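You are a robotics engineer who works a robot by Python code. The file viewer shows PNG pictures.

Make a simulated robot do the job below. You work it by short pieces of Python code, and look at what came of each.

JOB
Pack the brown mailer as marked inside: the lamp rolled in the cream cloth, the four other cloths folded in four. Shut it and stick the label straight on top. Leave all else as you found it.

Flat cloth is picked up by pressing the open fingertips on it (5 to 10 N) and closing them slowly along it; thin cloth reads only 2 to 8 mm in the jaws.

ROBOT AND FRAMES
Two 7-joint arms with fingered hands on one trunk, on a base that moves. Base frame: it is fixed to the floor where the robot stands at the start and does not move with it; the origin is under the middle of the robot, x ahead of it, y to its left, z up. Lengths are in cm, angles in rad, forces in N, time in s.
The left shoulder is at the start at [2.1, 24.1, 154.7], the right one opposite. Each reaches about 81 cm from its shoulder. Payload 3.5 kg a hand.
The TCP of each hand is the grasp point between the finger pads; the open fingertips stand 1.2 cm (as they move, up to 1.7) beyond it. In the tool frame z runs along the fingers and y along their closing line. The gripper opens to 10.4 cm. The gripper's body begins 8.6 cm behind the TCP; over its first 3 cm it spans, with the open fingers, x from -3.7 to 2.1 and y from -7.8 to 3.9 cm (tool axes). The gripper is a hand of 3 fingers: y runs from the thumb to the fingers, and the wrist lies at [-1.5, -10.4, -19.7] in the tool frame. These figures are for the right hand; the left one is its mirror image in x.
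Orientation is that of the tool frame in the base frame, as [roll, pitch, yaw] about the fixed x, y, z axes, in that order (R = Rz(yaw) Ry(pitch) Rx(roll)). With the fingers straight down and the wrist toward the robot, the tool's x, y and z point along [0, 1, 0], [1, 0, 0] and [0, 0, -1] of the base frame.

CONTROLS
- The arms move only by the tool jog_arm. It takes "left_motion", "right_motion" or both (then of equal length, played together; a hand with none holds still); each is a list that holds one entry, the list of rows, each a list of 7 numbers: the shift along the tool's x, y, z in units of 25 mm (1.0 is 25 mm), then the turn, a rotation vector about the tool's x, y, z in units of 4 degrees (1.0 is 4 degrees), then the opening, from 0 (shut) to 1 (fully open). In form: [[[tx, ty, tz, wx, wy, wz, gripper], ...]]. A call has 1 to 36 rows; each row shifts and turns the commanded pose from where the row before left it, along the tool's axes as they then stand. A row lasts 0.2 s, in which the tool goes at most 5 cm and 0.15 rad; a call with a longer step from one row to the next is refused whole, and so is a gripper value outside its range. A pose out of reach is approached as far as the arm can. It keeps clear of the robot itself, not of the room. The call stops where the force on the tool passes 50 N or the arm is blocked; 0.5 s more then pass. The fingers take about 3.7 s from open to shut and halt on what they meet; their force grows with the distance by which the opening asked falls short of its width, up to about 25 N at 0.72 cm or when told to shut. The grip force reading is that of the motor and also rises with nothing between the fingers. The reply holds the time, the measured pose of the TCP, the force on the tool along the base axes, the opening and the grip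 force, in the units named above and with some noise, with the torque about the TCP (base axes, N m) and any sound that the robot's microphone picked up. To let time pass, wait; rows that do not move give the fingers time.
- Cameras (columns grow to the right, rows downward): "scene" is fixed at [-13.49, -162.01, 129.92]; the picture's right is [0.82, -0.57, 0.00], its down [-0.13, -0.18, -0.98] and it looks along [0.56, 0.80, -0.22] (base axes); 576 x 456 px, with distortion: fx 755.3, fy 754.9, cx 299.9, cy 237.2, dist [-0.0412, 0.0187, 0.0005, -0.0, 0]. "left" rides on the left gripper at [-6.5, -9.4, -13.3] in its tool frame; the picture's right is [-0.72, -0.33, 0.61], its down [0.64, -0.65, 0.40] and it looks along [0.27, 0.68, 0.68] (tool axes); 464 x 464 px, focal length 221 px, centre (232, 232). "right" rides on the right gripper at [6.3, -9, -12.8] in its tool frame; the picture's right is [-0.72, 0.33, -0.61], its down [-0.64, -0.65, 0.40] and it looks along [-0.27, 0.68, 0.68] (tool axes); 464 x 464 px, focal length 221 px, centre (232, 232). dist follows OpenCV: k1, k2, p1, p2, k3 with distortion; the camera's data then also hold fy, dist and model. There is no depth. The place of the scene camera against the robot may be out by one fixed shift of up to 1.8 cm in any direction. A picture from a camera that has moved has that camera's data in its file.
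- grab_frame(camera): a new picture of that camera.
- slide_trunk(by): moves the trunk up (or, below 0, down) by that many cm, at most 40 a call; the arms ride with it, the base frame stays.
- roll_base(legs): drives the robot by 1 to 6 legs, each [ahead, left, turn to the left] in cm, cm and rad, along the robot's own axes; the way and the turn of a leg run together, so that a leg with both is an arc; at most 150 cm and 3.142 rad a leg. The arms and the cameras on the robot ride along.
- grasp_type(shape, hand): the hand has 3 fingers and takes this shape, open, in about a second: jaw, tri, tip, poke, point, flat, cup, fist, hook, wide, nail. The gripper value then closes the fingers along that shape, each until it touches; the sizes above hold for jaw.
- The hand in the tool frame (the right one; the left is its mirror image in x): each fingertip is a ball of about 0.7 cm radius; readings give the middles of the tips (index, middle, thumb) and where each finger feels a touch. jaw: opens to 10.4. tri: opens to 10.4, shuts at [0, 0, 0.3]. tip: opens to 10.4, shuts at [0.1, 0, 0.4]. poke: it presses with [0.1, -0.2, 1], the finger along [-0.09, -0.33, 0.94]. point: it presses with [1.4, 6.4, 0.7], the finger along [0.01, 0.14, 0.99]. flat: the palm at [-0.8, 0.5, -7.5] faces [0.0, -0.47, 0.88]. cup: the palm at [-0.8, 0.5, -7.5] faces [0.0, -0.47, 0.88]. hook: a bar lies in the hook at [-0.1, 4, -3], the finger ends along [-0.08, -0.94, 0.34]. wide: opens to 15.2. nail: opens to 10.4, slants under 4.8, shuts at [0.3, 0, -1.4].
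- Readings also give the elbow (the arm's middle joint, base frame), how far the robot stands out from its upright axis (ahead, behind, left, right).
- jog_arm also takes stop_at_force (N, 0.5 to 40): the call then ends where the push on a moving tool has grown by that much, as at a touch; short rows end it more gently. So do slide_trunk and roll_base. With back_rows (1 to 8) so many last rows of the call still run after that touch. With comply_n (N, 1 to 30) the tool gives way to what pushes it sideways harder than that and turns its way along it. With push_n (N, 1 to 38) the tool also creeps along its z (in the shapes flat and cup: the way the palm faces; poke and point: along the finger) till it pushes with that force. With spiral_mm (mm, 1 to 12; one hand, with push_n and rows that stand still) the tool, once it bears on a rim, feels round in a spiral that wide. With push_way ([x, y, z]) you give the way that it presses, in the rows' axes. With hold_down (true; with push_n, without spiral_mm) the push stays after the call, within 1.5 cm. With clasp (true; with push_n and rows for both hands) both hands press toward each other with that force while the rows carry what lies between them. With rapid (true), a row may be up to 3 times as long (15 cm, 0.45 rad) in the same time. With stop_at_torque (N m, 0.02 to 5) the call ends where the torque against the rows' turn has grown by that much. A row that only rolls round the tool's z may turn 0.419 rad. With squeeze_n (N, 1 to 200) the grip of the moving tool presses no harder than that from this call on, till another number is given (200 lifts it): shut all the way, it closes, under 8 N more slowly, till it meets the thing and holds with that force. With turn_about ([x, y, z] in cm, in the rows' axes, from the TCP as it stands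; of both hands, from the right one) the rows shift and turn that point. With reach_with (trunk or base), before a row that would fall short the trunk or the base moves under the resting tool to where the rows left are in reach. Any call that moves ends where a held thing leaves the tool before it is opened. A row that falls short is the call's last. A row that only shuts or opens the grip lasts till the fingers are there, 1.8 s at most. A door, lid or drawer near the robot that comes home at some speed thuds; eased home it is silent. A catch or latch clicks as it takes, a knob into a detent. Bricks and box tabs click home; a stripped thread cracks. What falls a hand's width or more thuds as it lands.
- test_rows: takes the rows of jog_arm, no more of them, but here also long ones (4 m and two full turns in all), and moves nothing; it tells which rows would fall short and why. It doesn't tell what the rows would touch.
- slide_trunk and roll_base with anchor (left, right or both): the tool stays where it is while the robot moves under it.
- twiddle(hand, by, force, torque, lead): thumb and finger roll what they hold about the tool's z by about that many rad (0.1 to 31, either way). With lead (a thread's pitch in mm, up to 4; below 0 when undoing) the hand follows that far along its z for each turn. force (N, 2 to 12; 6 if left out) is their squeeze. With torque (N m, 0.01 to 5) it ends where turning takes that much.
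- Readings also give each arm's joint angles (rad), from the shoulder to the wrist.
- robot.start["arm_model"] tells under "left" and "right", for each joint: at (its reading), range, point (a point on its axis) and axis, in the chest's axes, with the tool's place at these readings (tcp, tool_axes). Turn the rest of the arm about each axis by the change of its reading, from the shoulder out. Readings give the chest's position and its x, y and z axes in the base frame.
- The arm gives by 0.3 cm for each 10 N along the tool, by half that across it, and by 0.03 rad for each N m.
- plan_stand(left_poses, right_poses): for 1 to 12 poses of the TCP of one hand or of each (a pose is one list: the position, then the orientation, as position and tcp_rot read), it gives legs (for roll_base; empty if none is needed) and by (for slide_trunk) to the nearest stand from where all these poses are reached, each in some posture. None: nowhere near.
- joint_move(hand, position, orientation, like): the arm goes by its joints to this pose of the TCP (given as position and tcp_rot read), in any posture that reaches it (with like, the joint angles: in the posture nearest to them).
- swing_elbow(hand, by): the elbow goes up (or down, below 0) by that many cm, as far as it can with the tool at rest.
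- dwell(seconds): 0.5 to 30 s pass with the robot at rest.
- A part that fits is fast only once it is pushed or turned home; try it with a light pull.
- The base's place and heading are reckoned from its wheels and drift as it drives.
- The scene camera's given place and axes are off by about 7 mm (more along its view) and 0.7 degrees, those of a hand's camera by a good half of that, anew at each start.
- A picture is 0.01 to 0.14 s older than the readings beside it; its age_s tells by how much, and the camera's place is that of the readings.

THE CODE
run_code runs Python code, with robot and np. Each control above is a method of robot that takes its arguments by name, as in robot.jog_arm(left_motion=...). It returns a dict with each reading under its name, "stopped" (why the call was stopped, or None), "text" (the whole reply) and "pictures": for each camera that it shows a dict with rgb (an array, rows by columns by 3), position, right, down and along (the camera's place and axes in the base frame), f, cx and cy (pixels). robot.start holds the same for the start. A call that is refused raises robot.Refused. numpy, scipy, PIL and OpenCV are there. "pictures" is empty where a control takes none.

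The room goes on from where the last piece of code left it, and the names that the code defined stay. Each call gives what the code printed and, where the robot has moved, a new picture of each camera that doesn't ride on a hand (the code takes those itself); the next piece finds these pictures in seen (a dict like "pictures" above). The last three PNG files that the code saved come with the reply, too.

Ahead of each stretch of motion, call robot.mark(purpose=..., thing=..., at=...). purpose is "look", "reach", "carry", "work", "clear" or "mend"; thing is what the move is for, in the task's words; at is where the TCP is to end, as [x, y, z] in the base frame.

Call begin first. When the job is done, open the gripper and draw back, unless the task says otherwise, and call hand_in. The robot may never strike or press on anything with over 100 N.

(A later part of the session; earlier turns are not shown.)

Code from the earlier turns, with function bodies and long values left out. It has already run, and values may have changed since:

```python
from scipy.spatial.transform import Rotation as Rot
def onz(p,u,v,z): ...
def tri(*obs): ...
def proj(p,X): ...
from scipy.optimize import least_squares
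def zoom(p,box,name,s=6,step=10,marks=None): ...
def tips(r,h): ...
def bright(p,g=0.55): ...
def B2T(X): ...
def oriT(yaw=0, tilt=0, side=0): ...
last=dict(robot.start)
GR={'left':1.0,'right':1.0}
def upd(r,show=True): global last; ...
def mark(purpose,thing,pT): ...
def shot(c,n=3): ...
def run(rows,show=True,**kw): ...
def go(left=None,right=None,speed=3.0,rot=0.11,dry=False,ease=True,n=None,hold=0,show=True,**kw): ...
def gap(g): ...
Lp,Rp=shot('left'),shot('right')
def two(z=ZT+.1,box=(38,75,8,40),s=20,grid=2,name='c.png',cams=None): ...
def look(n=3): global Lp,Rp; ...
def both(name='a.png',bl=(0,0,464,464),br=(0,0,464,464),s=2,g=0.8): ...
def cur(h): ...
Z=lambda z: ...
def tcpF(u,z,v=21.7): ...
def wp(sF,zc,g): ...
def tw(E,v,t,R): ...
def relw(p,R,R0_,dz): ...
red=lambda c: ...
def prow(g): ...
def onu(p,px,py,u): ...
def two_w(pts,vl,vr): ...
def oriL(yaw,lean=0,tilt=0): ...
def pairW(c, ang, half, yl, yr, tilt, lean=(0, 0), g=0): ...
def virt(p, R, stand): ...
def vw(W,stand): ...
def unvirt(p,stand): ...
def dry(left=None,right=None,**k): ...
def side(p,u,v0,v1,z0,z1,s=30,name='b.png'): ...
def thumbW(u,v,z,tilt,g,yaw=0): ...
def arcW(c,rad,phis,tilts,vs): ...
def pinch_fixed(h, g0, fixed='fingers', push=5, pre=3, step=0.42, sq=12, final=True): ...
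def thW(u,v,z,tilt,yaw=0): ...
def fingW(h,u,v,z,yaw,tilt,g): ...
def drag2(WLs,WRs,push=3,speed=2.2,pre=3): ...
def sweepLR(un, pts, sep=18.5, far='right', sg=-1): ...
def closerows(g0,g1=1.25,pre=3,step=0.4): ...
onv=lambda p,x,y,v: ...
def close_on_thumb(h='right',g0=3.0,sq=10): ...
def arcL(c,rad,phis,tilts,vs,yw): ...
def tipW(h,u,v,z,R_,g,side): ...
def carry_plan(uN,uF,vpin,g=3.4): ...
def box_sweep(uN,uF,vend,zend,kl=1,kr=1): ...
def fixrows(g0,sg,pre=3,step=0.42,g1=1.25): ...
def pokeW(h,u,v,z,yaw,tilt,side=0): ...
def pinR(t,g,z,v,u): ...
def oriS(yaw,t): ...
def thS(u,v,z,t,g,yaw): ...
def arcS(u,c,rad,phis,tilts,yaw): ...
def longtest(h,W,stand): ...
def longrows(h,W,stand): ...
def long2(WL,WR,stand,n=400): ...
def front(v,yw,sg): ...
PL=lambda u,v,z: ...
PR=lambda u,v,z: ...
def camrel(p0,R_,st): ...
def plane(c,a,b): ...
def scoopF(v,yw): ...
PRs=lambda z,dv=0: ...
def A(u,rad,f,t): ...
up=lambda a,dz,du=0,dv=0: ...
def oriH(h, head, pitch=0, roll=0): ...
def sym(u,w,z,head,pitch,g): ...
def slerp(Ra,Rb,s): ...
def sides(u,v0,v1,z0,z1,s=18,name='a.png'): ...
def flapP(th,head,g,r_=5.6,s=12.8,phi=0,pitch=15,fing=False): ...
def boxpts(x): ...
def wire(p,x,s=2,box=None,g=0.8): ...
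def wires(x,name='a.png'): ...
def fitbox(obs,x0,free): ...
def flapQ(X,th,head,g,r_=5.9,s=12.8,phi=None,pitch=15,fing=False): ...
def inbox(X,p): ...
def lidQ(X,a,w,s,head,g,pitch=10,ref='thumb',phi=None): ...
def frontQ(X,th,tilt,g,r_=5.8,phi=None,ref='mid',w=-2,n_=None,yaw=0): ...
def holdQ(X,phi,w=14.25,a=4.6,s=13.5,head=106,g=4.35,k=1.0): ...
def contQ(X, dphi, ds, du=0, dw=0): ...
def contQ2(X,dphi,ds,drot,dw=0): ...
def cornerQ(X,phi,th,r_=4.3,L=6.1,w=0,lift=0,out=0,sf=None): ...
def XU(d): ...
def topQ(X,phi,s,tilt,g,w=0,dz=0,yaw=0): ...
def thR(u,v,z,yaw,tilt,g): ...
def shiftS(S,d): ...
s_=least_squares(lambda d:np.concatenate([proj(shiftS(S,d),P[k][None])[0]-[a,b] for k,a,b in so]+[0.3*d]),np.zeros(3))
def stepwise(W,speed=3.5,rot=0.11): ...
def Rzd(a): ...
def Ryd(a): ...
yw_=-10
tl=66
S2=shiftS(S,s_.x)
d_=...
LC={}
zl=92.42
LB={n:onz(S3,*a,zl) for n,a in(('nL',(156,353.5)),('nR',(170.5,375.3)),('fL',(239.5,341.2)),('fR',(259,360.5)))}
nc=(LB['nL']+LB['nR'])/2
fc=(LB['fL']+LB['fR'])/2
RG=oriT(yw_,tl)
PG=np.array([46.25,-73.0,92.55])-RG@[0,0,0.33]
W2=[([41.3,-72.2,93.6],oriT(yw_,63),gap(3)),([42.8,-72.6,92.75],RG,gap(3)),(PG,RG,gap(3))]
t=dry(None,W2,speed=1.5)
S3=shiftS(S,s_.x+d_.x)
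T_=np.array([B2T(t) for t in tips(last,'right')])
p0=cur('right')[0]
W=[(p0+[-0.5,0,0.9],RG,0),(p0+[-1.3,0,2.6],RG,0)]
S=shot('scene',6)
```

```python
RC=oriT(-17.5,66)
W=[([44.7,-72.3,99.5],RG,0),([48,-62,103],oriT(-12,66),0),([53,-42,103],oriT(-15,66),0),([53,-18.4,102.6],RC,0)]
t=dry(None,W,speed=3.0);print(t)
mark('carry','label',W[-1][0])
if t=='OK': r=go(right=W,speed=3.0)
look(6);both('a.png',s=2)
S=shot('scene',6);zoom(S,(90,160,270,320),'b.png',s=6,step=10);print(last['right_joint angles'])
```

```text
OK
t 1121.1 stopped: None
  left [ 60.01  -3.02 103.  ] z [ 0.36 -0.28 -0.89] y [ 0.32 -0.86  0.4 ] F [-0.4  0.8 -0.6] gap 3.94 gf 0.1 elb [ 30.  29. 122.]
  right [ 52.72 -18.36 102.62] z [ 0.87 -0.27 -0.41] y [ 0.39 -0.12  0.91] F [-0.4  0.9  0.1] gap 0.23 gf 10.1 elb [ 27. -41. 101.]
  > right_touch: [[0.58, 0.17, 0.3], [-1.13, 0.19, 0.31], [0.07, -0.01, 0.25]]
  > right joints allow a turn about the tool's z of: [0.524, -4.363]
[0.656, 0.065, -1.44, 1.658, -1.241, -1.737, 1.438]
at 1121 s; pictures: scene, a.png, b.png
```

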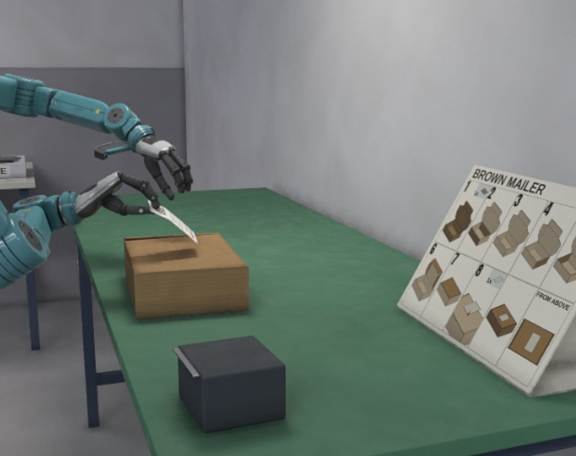

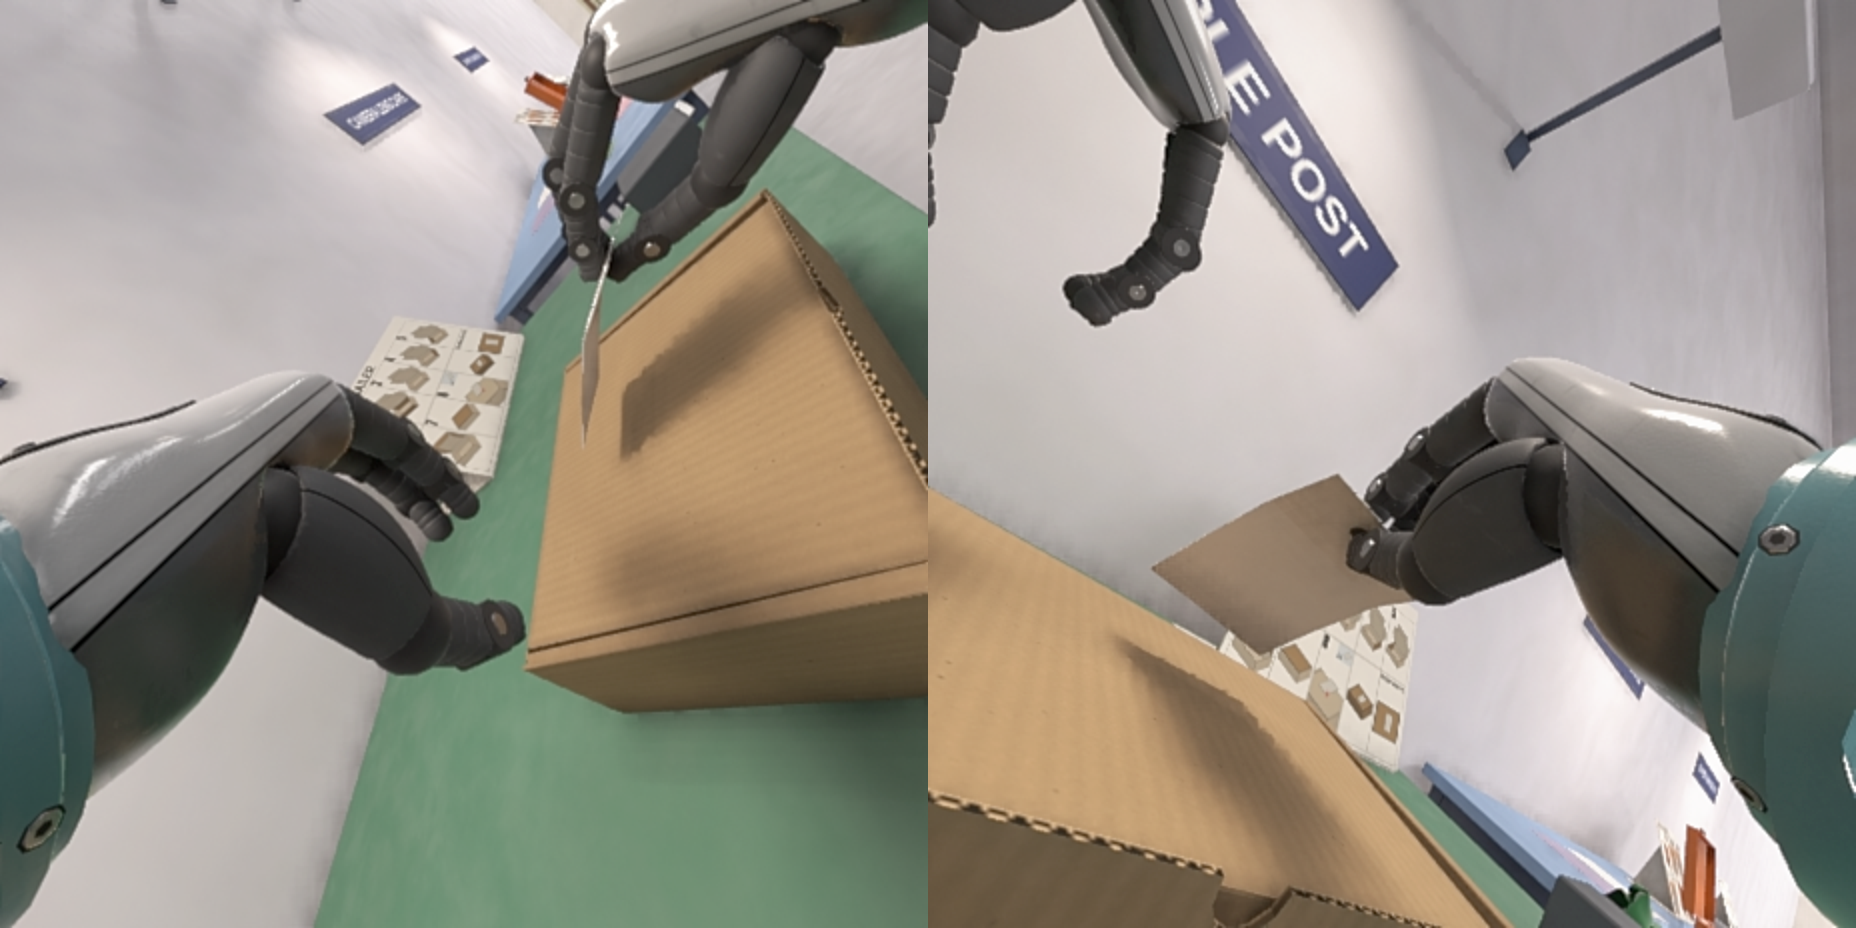

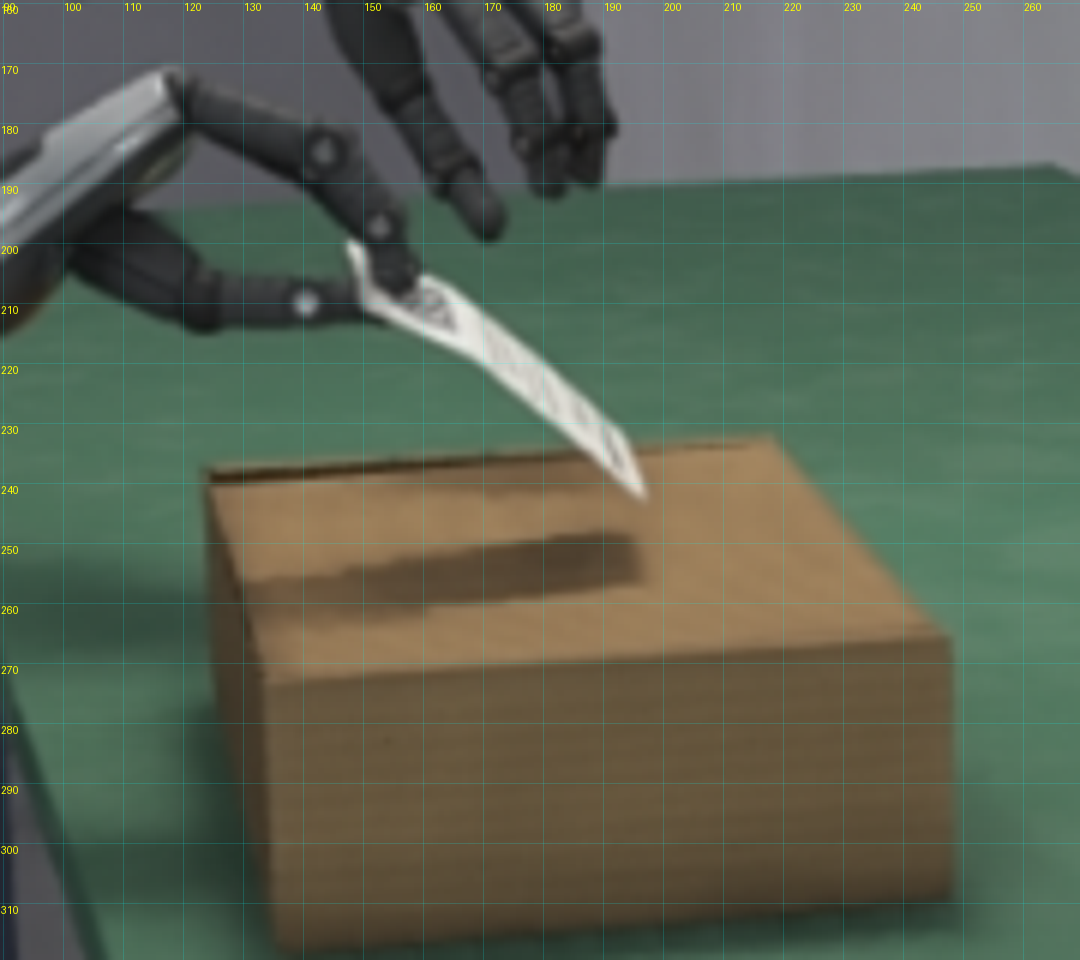

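```python
look(8);S=shot('scene',8);S2=shiftS(S,s_.x)
T_=np.array([B2T(t) for t in tips(last,'right')]);TL_=np.array([B2T(t) for t in tips(last,'left')])
zoom(S2,(110,170,230,270),'b.png',s=9,step=10,marks=proj(S2,np.vstack([T_,TL_])))
zoom(bright(Rp,0.9),(100,220,260,345),'a.png',s=7,step=10)
zoom(bright(Lp,0.9),(255,85,395,245),'c.png',s=6,step=10)
```

```text
at 1121 s; pictures: b.png, a.png, c.png
```

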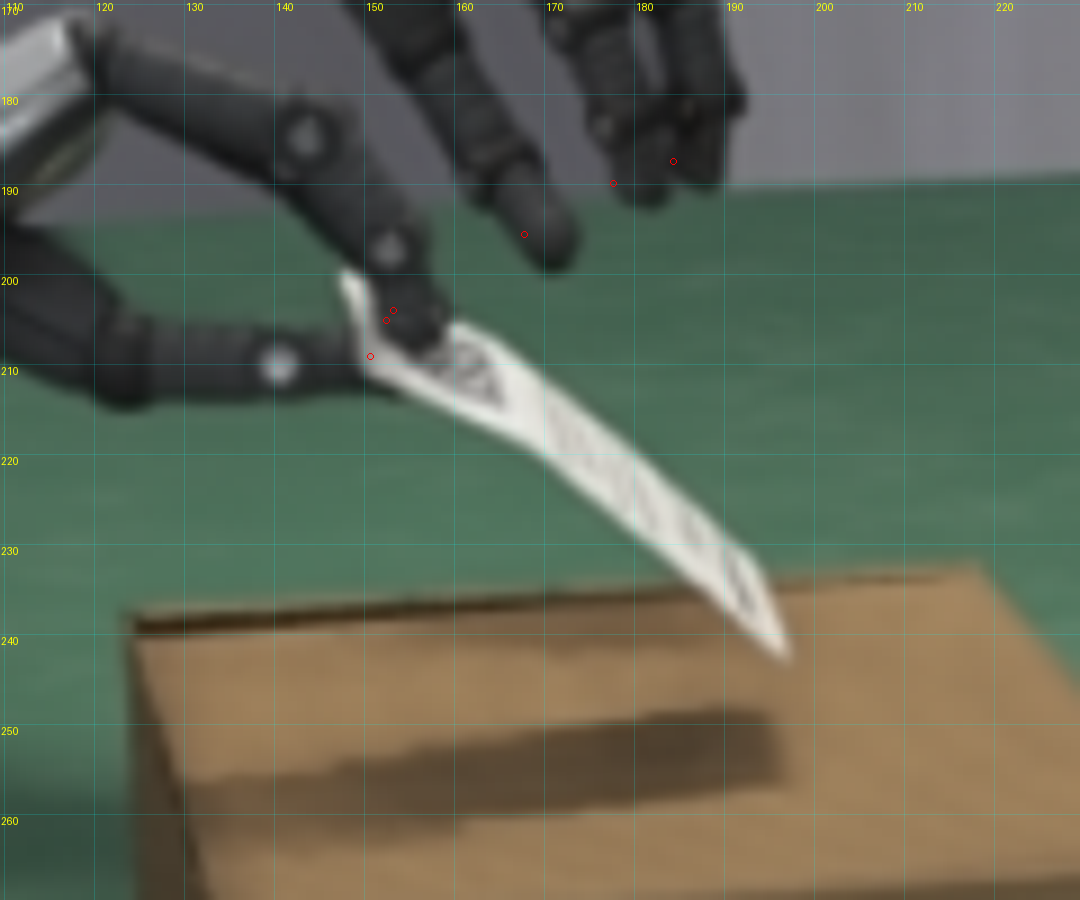

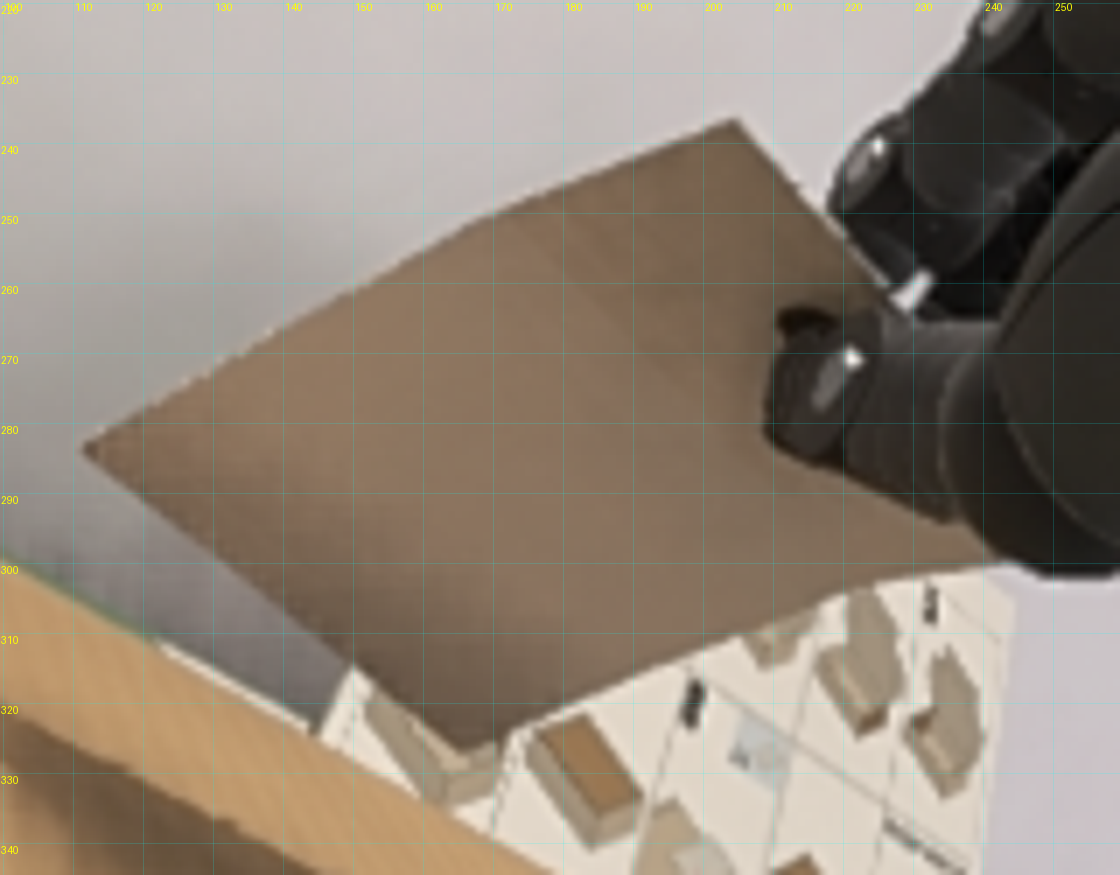

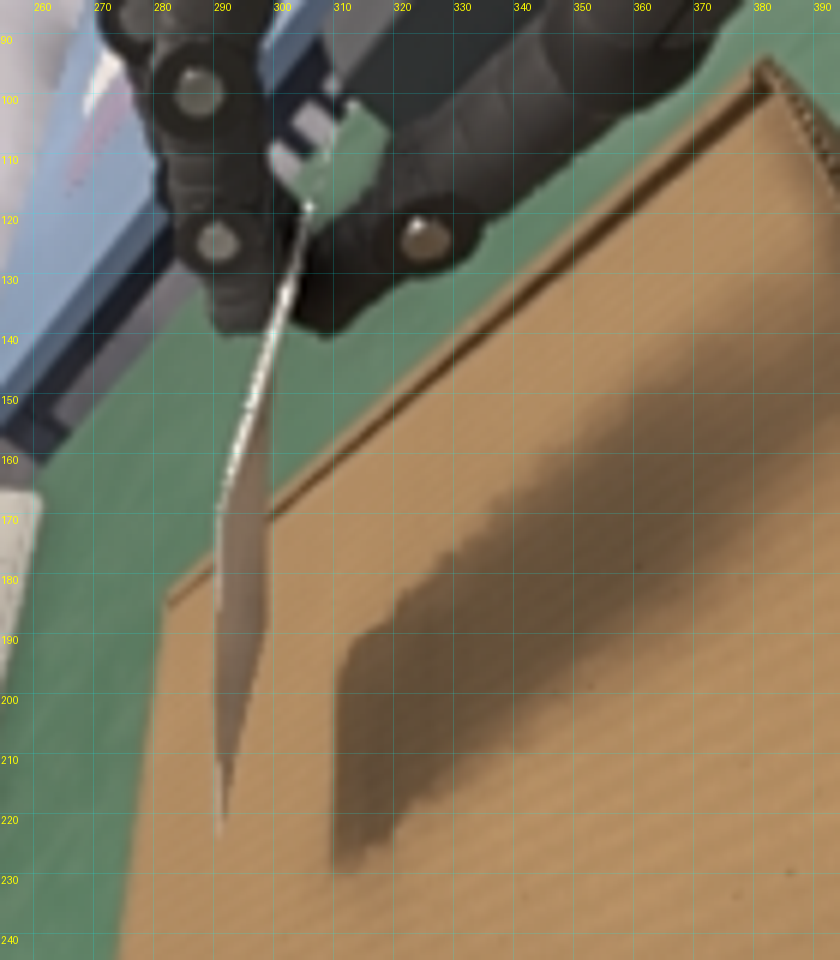

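```python
obsT=np.array([T_[1],TL_[0],TL_[1],TL_[2]]);pxT=np.array([[155.3,204.7],[180.8,189.3],[187.3,187.0],[170.7,195.6]])
d2=least_squares(lambda d:np.concatenate([(proj(shiftS(S2,d),obsT)-pxT).ravel(),0.8*d]),np.zeros(3));print(d2.x,d2.fun.round(2))
S3=shiftS(S2,d2.x)
fL=tri((S3,193.2,231.2),(Rp,110.7,283.7),(Lp,290.8,224));fR=tri((S3,197.3,243),(Rp,165.7,327.3),(Lp,298.7,189));nL=tri((S3,147.3,199.3),(Rp,204.7,236.3))
print('fL',fL,'fR',fR,'nL',nL)
print(tri((S3,193.2,231.2),(Rp,110.7,283.7)),tri((S3,197.3,243),(Rp,165.7,327.3)))
for n,a,l in(('wfL',(123.3,237.3),None),('wbL',(218.3,232),(263,334)),('wbR',(247.7,265.5),(281.7,183.5)),('wfR',(133,272.5),(382,94))):
    print(n,onz(S3,*a,93.6).round(2),tri((S3,*a),(Lp,*l)) if l else '',onz(Lp,*l,93.6).round(2) if l else '')
print('notch',onz(Rp,147,436,93.6),onz(Rp,182,444,93.6),'front rim',onz(Rp,2,397,93.6),onz(Rp,250,461,93.6))
```

```text
[-0.572  0.199 -0.072] [ 0.31  0.01 -0.26  0.22 -0.07  0.09 -0.09 -0.32 -0.46  0.16 -0.06]
fL (array([ 61.02, -14.82,  96.52]), [0.05, 0.18, 0.15]) fR (array([ 60.28, -22.08,  95.78]), [0.1, 0.2, 0.14]) nL (array([ 52.05, -14.82, 103.44]), [0.01, 0.01])
(array([ 60.99, -14.92,  96.59]), [0.09, 0.09]) (array([ 60.25, -22.18,  95.84]), [0.13, 0.13])
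wfL [48.45 -3.21 93.6 ]  
wbL [68.77 -4.09 93.6 ] (array([68.83, -3.7 , 93.46]), [0.07, 0.07]) [68.51 -3.59 93.6 ]
wbR [ 66.93 -33.8   93.6 ] (array([ 67.13, -33.15,  93.45]), [0.03, 0.03]) [ 66.98 -32.84  93.6 ]
wfR [ 46.56 -32.29  93.6 ] (array([ 46.84, -31.5 ,  93.42]), [0.18, 0.18]) [ 47.   -31.18  93.6 ]
notch [ 48.218 -16.674  93.6  ] [ 48.182 -18.997  93.6  ] front rim [ 48.572 -10.608  93.6  ] [ 47.955 -25.344  93.6  ]
at 1121 s; pictures: none, as the robot has not moved
```

```python
by=-3.2;bc=np.array([57.8,-18.0]);eu=Rzd(by)@[1,0,0];ev=Rzd(by)@[0,1,0]
FL=np.array([61.0,-14.87,96.55]);FR=np.array([60.26,-22.14,95.81]);NL=np.array([52.05,-14.82,103.44])
e=(FL-FR)/np.linalg.norm(FL-FR);ax=np.cross(e,ev);Qa=Rot.from_rotvec(ax/np.linalg.norm(ax)*np.arccos(e@ev)).as_matrix()
p0,R0=cur('right');FC=(FL+FR)/2
d=Qa@(FL-NL);print('left edge heading',np.degrees(np.arctan2(d[1],d[0])),'perp',np.degrees(np.arcsin(e@(FL-NL)/np.linalg.norm(FL-NL))))
off=Qa@(FC-p0);print('far edge from TCP',off@eu,off@ev,off[2])
RA=Qa@R0;FT=np.array([*bc,93.5])+5.75*eu
PT=FT-off;print(PT,RA.round(2))
W=[(PT+[0,0,0.9],RA,0)]
t=dry(None,W,speed=1.0);print(t)
mark('carry','label',W[-1][0])
if t=='OK': r=go(right=W,speed=1.0,rot=0.05)
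look(8);S=shot('scene',8);S3=shiftS(S,s_.x+d2.x)
tg=np.array([FT+3.8*ev+[0,0,0.9],FT-3.8*ev+[0,0,0.9]])
zoom(S3,(130,190,250,290),'b.png',s=9,step=10,marks=proj(S3,tg))
zoom(bright(Rp,0.9),(100,220,260,345),'a.png',s=7,step=10,marks=proj(Rp,tg))
zoom(bright(Lp,0.9),(255,130,375,270),'c.png',s=6,step=10,marks=proj(Lp,tg))
```

```text
left edge heading -2.1854464724535516 perp 0.8017836173540257
far edge from TCP 7.897726912247386 0.0030988040979555848 -6.455079933124374
[ 55.655 -17.883  99.955] [[ 0.25  0.4   0.88]
 [ 0.96 -0.01 -0.27]
 [-0.1   0.92 -0.38]]
OK
t 1122.6 stopped: None
  left [ 60.01  -3.02 103.02] z [ 0.36 -0.28 -0.89] y [ 0.32 -0.86  0.4 ] F [-0.2  0.6 -0.2] gap 3.94 gf 0.1 elb [ 30.  29. 122.]
  right [ 55.63 -17.86 100.9 ] z [ 0.88 -0.27 -0.39] y [ 0.4  -0.01  0.92] F [-0.9  1.   0.5] gap 0.2 gf 10.1 elb [ 27. -41. 102.]
  > right_touch: [[0.59, 0.02, 0.36], [-1.05, 0.06, 0.32], [0.05, -0.08, 0.17]]
  > right joints allow a turn about the tool's z of: [0.698, -4.189]
at 1123 s; pictures: scene, b.png, a.png, c.png
```

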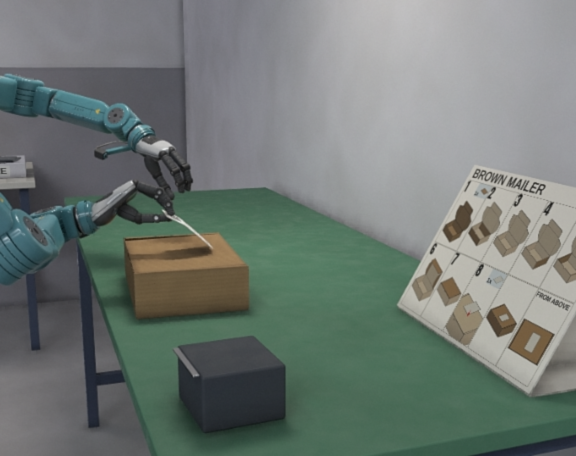

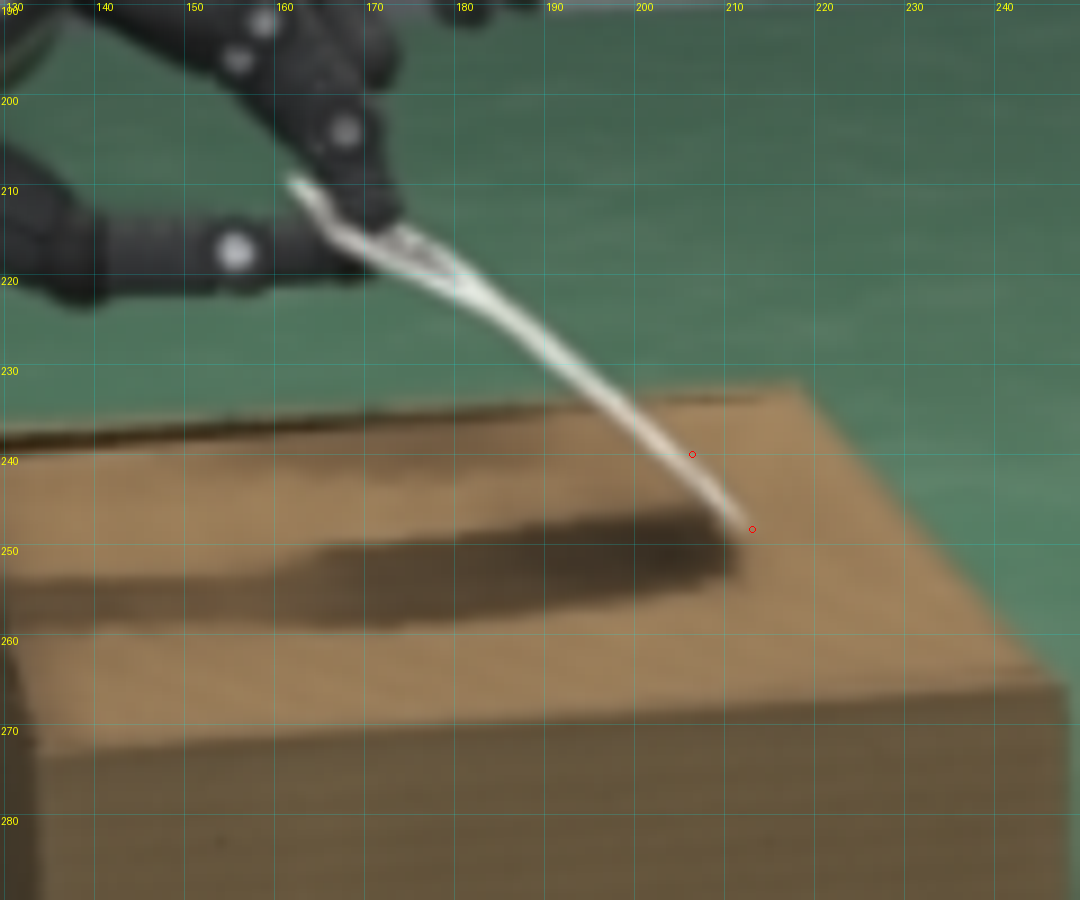

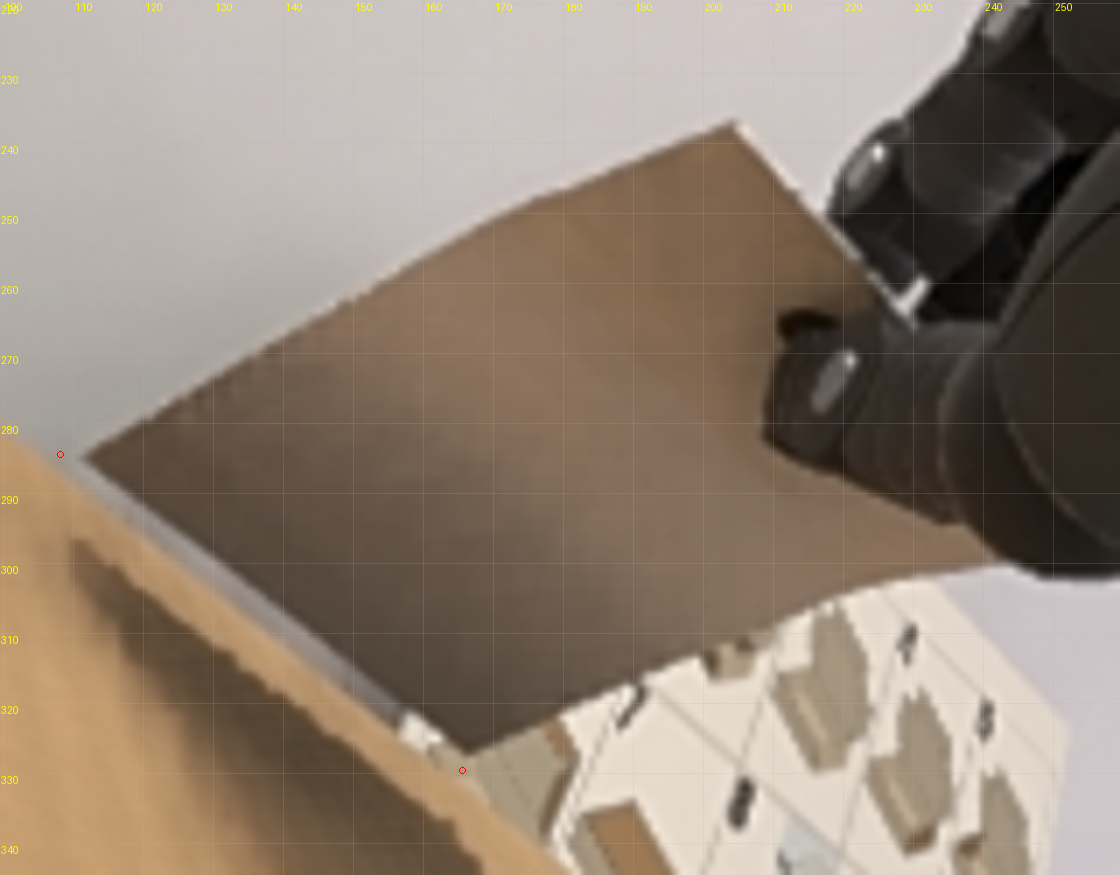

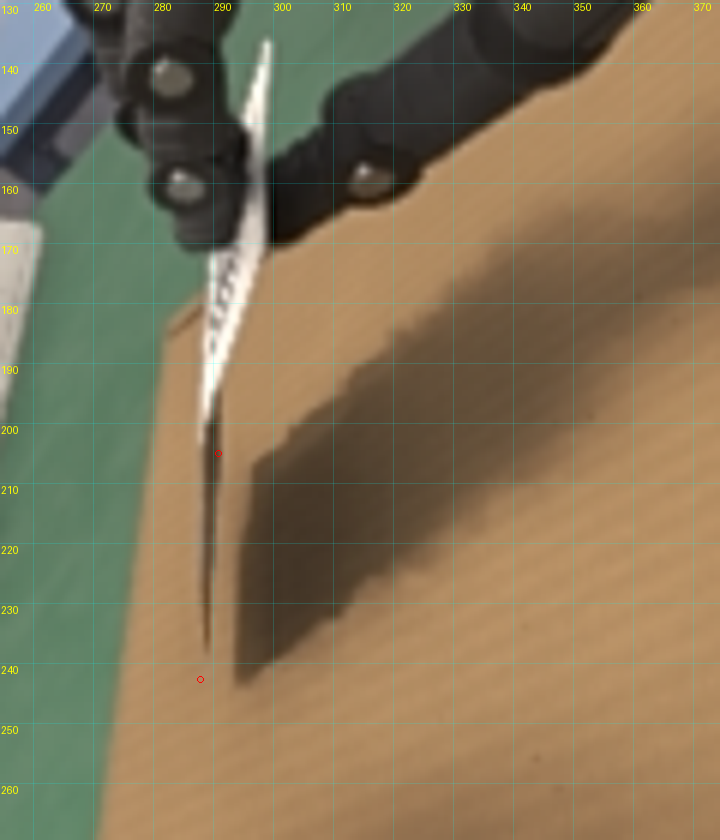

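```python
def Rp_(a): return Rzd(by)@Ryd(a)@Rzd(-by)@RA
def PR_(back,h): return FT-back*eu+[0,0,h]
WR=[(PR_(7.9,6.4),Rp_(0),0),(PR_(9.0,4.8),Rp_(2),0),(PR_(9.6,3.3),Rp_(4),0),(PR_(9.85,2.25),Rp_(6),0)]
RLp=oriL(-90+by,7,-2)
def PLs(x,z): return np.array([*bc,z])+x*eu
pl,Rl=cur('left')
WL=[([60.3,-4.5,102.6],slerp(Rl,RLp,0.12),gap(3.8)),([61.2,-9.5,101],slerp(Rl,RLp,0.55),gap(3.4)),([61.7,-15.5,98.7],slerp(Rl,RLp,0.92),gap(3.1)),(PLs(3.7,96.2),RLp,gap(3.0))]
t=dry(WL,WR,speed=1.6,rot=0.08);print(t)
mark('carry','label',WR[-1][0])
if t=='OK': r=go(left=WL,right=WR,speed=1.6,rot=0.08)
look(6);S=shot('scene',6);S3=shiftS(S,s_.x+d2.x)
tg=np.array([FT+3.7*ev,FT-3.7*ev])
zoom(S3,(110,190,250,290),'b.png',s=8,step=10,marks=proj(S3,tg))
both('a.png',s=2);two(93.45,(45,71,-35,-1),s=24,grid=2,cams=(Lp,))
```

```text
OK
t 1126.3 stopped: None
  left [ 61.44 -18.25  96.29] z [ 0.13  0.03 -0.99] y [-0.05 -1.   -0.04] F [0.4 0.3 0. ] gap 3.22 gf 0.1 elb [ 40.   9. 122.]
  right [ 53.74 -17.82  95.71] z [ 0.84 -0.27 -0.47] y [ 0.49 -0.01  0.87] F [0.2 0.7 0.7] gap 0.2 gf 10.1 elb [ 26. -41. 100.]
  > right_touch: [[0.6, 0.0, 0.31], [-1.06, 0.09, 0.26], [-0.01, -0.02, 0.24]]
  > left joints allow a turn about the tool's z of: [0.349, -0.349]
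  > right joints allow a turn about the tool's z of: [0.524, -4.189]
at 1126 s; pictures: scene, b.png, a.png, c.png
```

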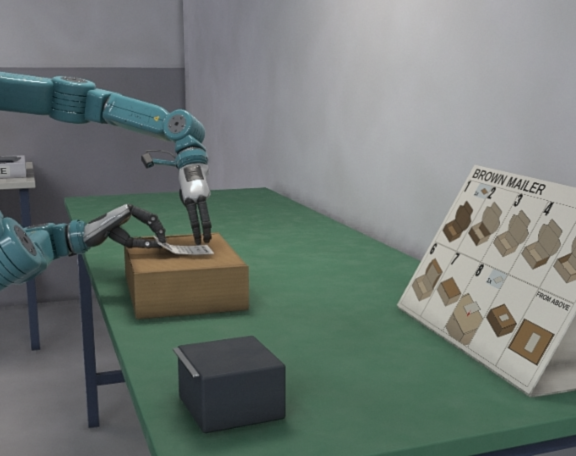

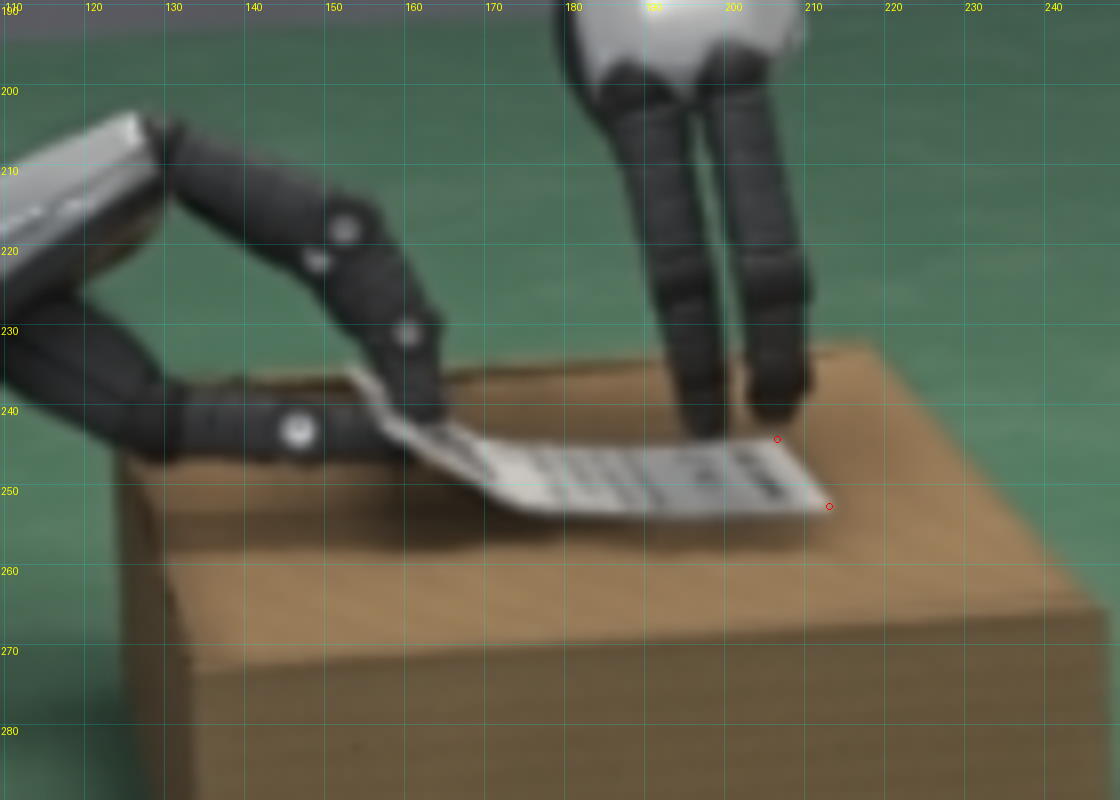

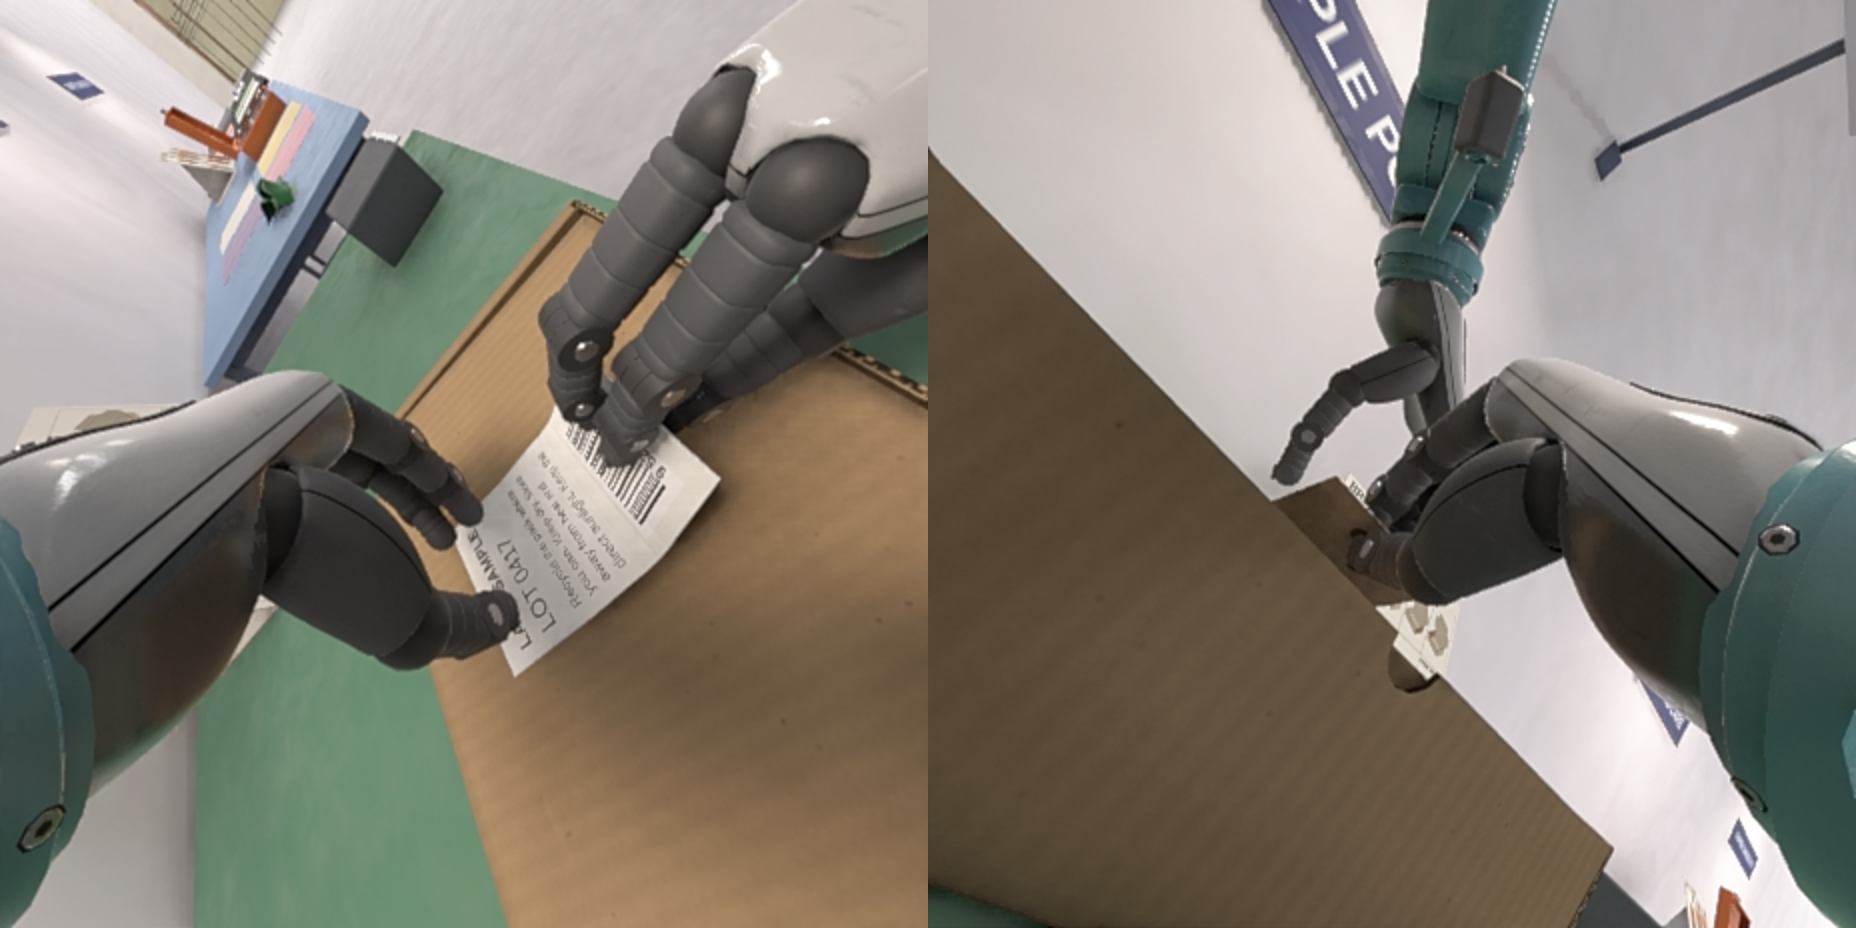

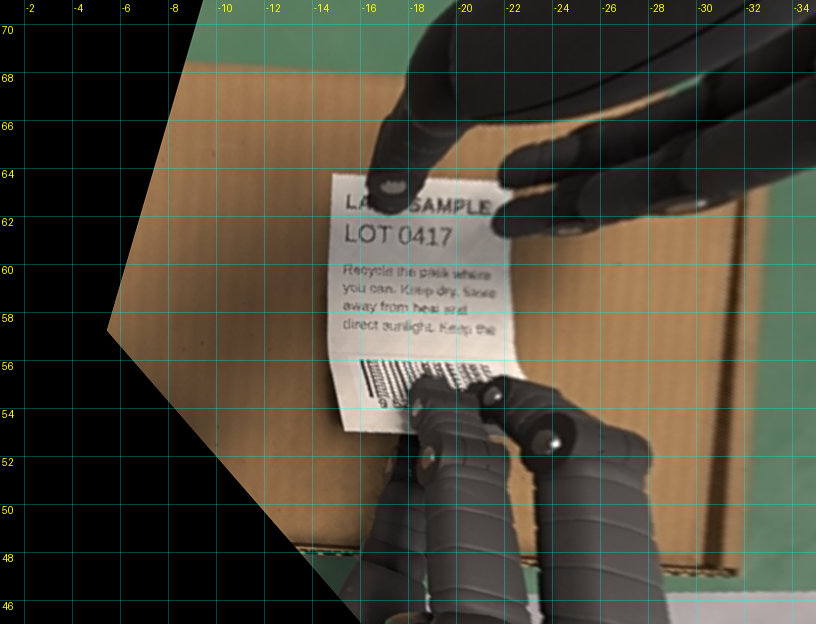

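```python
mark('work','label',PLs(3.7,94.4))
r=go(left=[(PLs(3.7,94.9),RLp,GR['left']),(PLs(3.7,93.8),RLp,GR['left'])],speed=0.3,stop_at_force=7,ease=False)
r=upd(robot.jog_arm(left_motion=[[[0,0,0,0,0,0,GR['left']]]*4],push_n=7))
print([B2T(t).round(2) for t in tips(last,'left')])
p0,R0=cur('right');y=R0[:,1]
mark('clear','label',p0+[-6,0,2])
r=go(right=[(p0+0.35*y,R0,gap(1.3)),(p0+0.9*y,R0,gap(2.0))],n=5,hold=1,ease=False,show=False)
r=go(right=[(p0+0.9*y-2.6*eu+[0,0,-0.05],R0,gap(2.0)),(p0+0.9*y-5*eu+[0,-1,1.2],R0,gap(2.0))],speed=0.9)
look(6);S=shot('scene',6);S3=shiftS(S,s_.x+d2.x)
zoom(S3,(110,190,250,290),'b.png',s=8,step=10,marks=proj(S3,tg))
both('a.png',s=2);two(93.4,(45,71,-35,-1),s=24,grid=2,cams=(Lp,))
```

```text
t 1128.5 stopped: stopped in row 9 (left hand): the force on the tool changed by as much as was asked; the commanded pose now lies on the row's line, as far along as the tool got
  left [ 61.46 -18.29  94.63] z [ 0.13  0.03 -0.99] y [-0.05 -1.   -0.04] F [-0.6  0.3  2.7] gap 3.16 gf 0.0 elb [ 40.   9. 121.]
  right [ 53.72 -17.81  95.73] z [ 0.84 -0.27 -0.47] y [ 0.49 -0.01  0.87] F [0.7 0.8 0.8] gap 0.2 gf 10.3 elb [ 26. -41. 100.]
  > left_touch: [[-1.02, 2.3, 1.08], -, -]
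  > right_touch: [[0.63, -0.01, 0.32], [-1.0, 0.07, 0.29], [-0.04, 0.0, 0.19]]
  > left joints allow a turn about the tool's z of: [0.349, -0.349]
  > stopped in row 9 (left hand): the force on the tool changed by as much as was asked; the commanded pose now lies on the row's line, as far along as the tool got
t 1129.8 stopped: None
  left [ 61.5  -18.3   94.42] z [ 0.12  0.03 -0.99] y [-0.05 -1.   -0.04] F [0.3 0.7 6.3] gap 3.19 gf 0.0 elb [ 40.   9. 121.]
  right [ 53.73 -17.82  95.72] z [ 0.84 -0.27 -0.47] y [ 0.49 -0.01  0.87] F [0.4 0.5 0.7] gap 0.2 gf 9.7 elb [ 26. -41. 100.]
  > left_mean force: [-0.07, 0.38, 6.02]
  > left_touch: [[-1.0, 2.21, 1.2], -, -]
  > right_mean force: [0.9, 0.69, 0.66]
  > right_touch: [[0.62, 0.04, 0.24], [-1.09, 0.05, 0.33], [0.03, -0.04, 0.19]]
  > left joints allow a turn about the tool's z of: [0.349, -0.349]
[array([ 60.91, -20.39,  94.24]), array([ 62.54, -20.53,  94.36]), array([ 61.63, -15.91,  94.59])]
t 1134.5 stopped: None
  left [ 61.31 -18.4   94.42] z [ 0.12  0.03 -0.99] y [-0.05 -1.   -0.04] F [-2.5 -0.6  7.3] gap 3.21 gf 0.0 elb [ 40.   9. 121.]
  right [ 49.19 -18.51  97.69] z [ 0.84 -0.27 -0.47] y [ 0.49 -0.01  0.87] F [0.2 1.2 0.7] gap 1.99 gf 0.1 elb [ 24. -42.  99.]
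  > left_touch: [[-0.94, 2.44, 1.24], -, -]
  > right joints allow a turn about the tool's z of: [0.698, -4.189]
at 1134 s; pictures: scene, b.png, a.png, c.png
```

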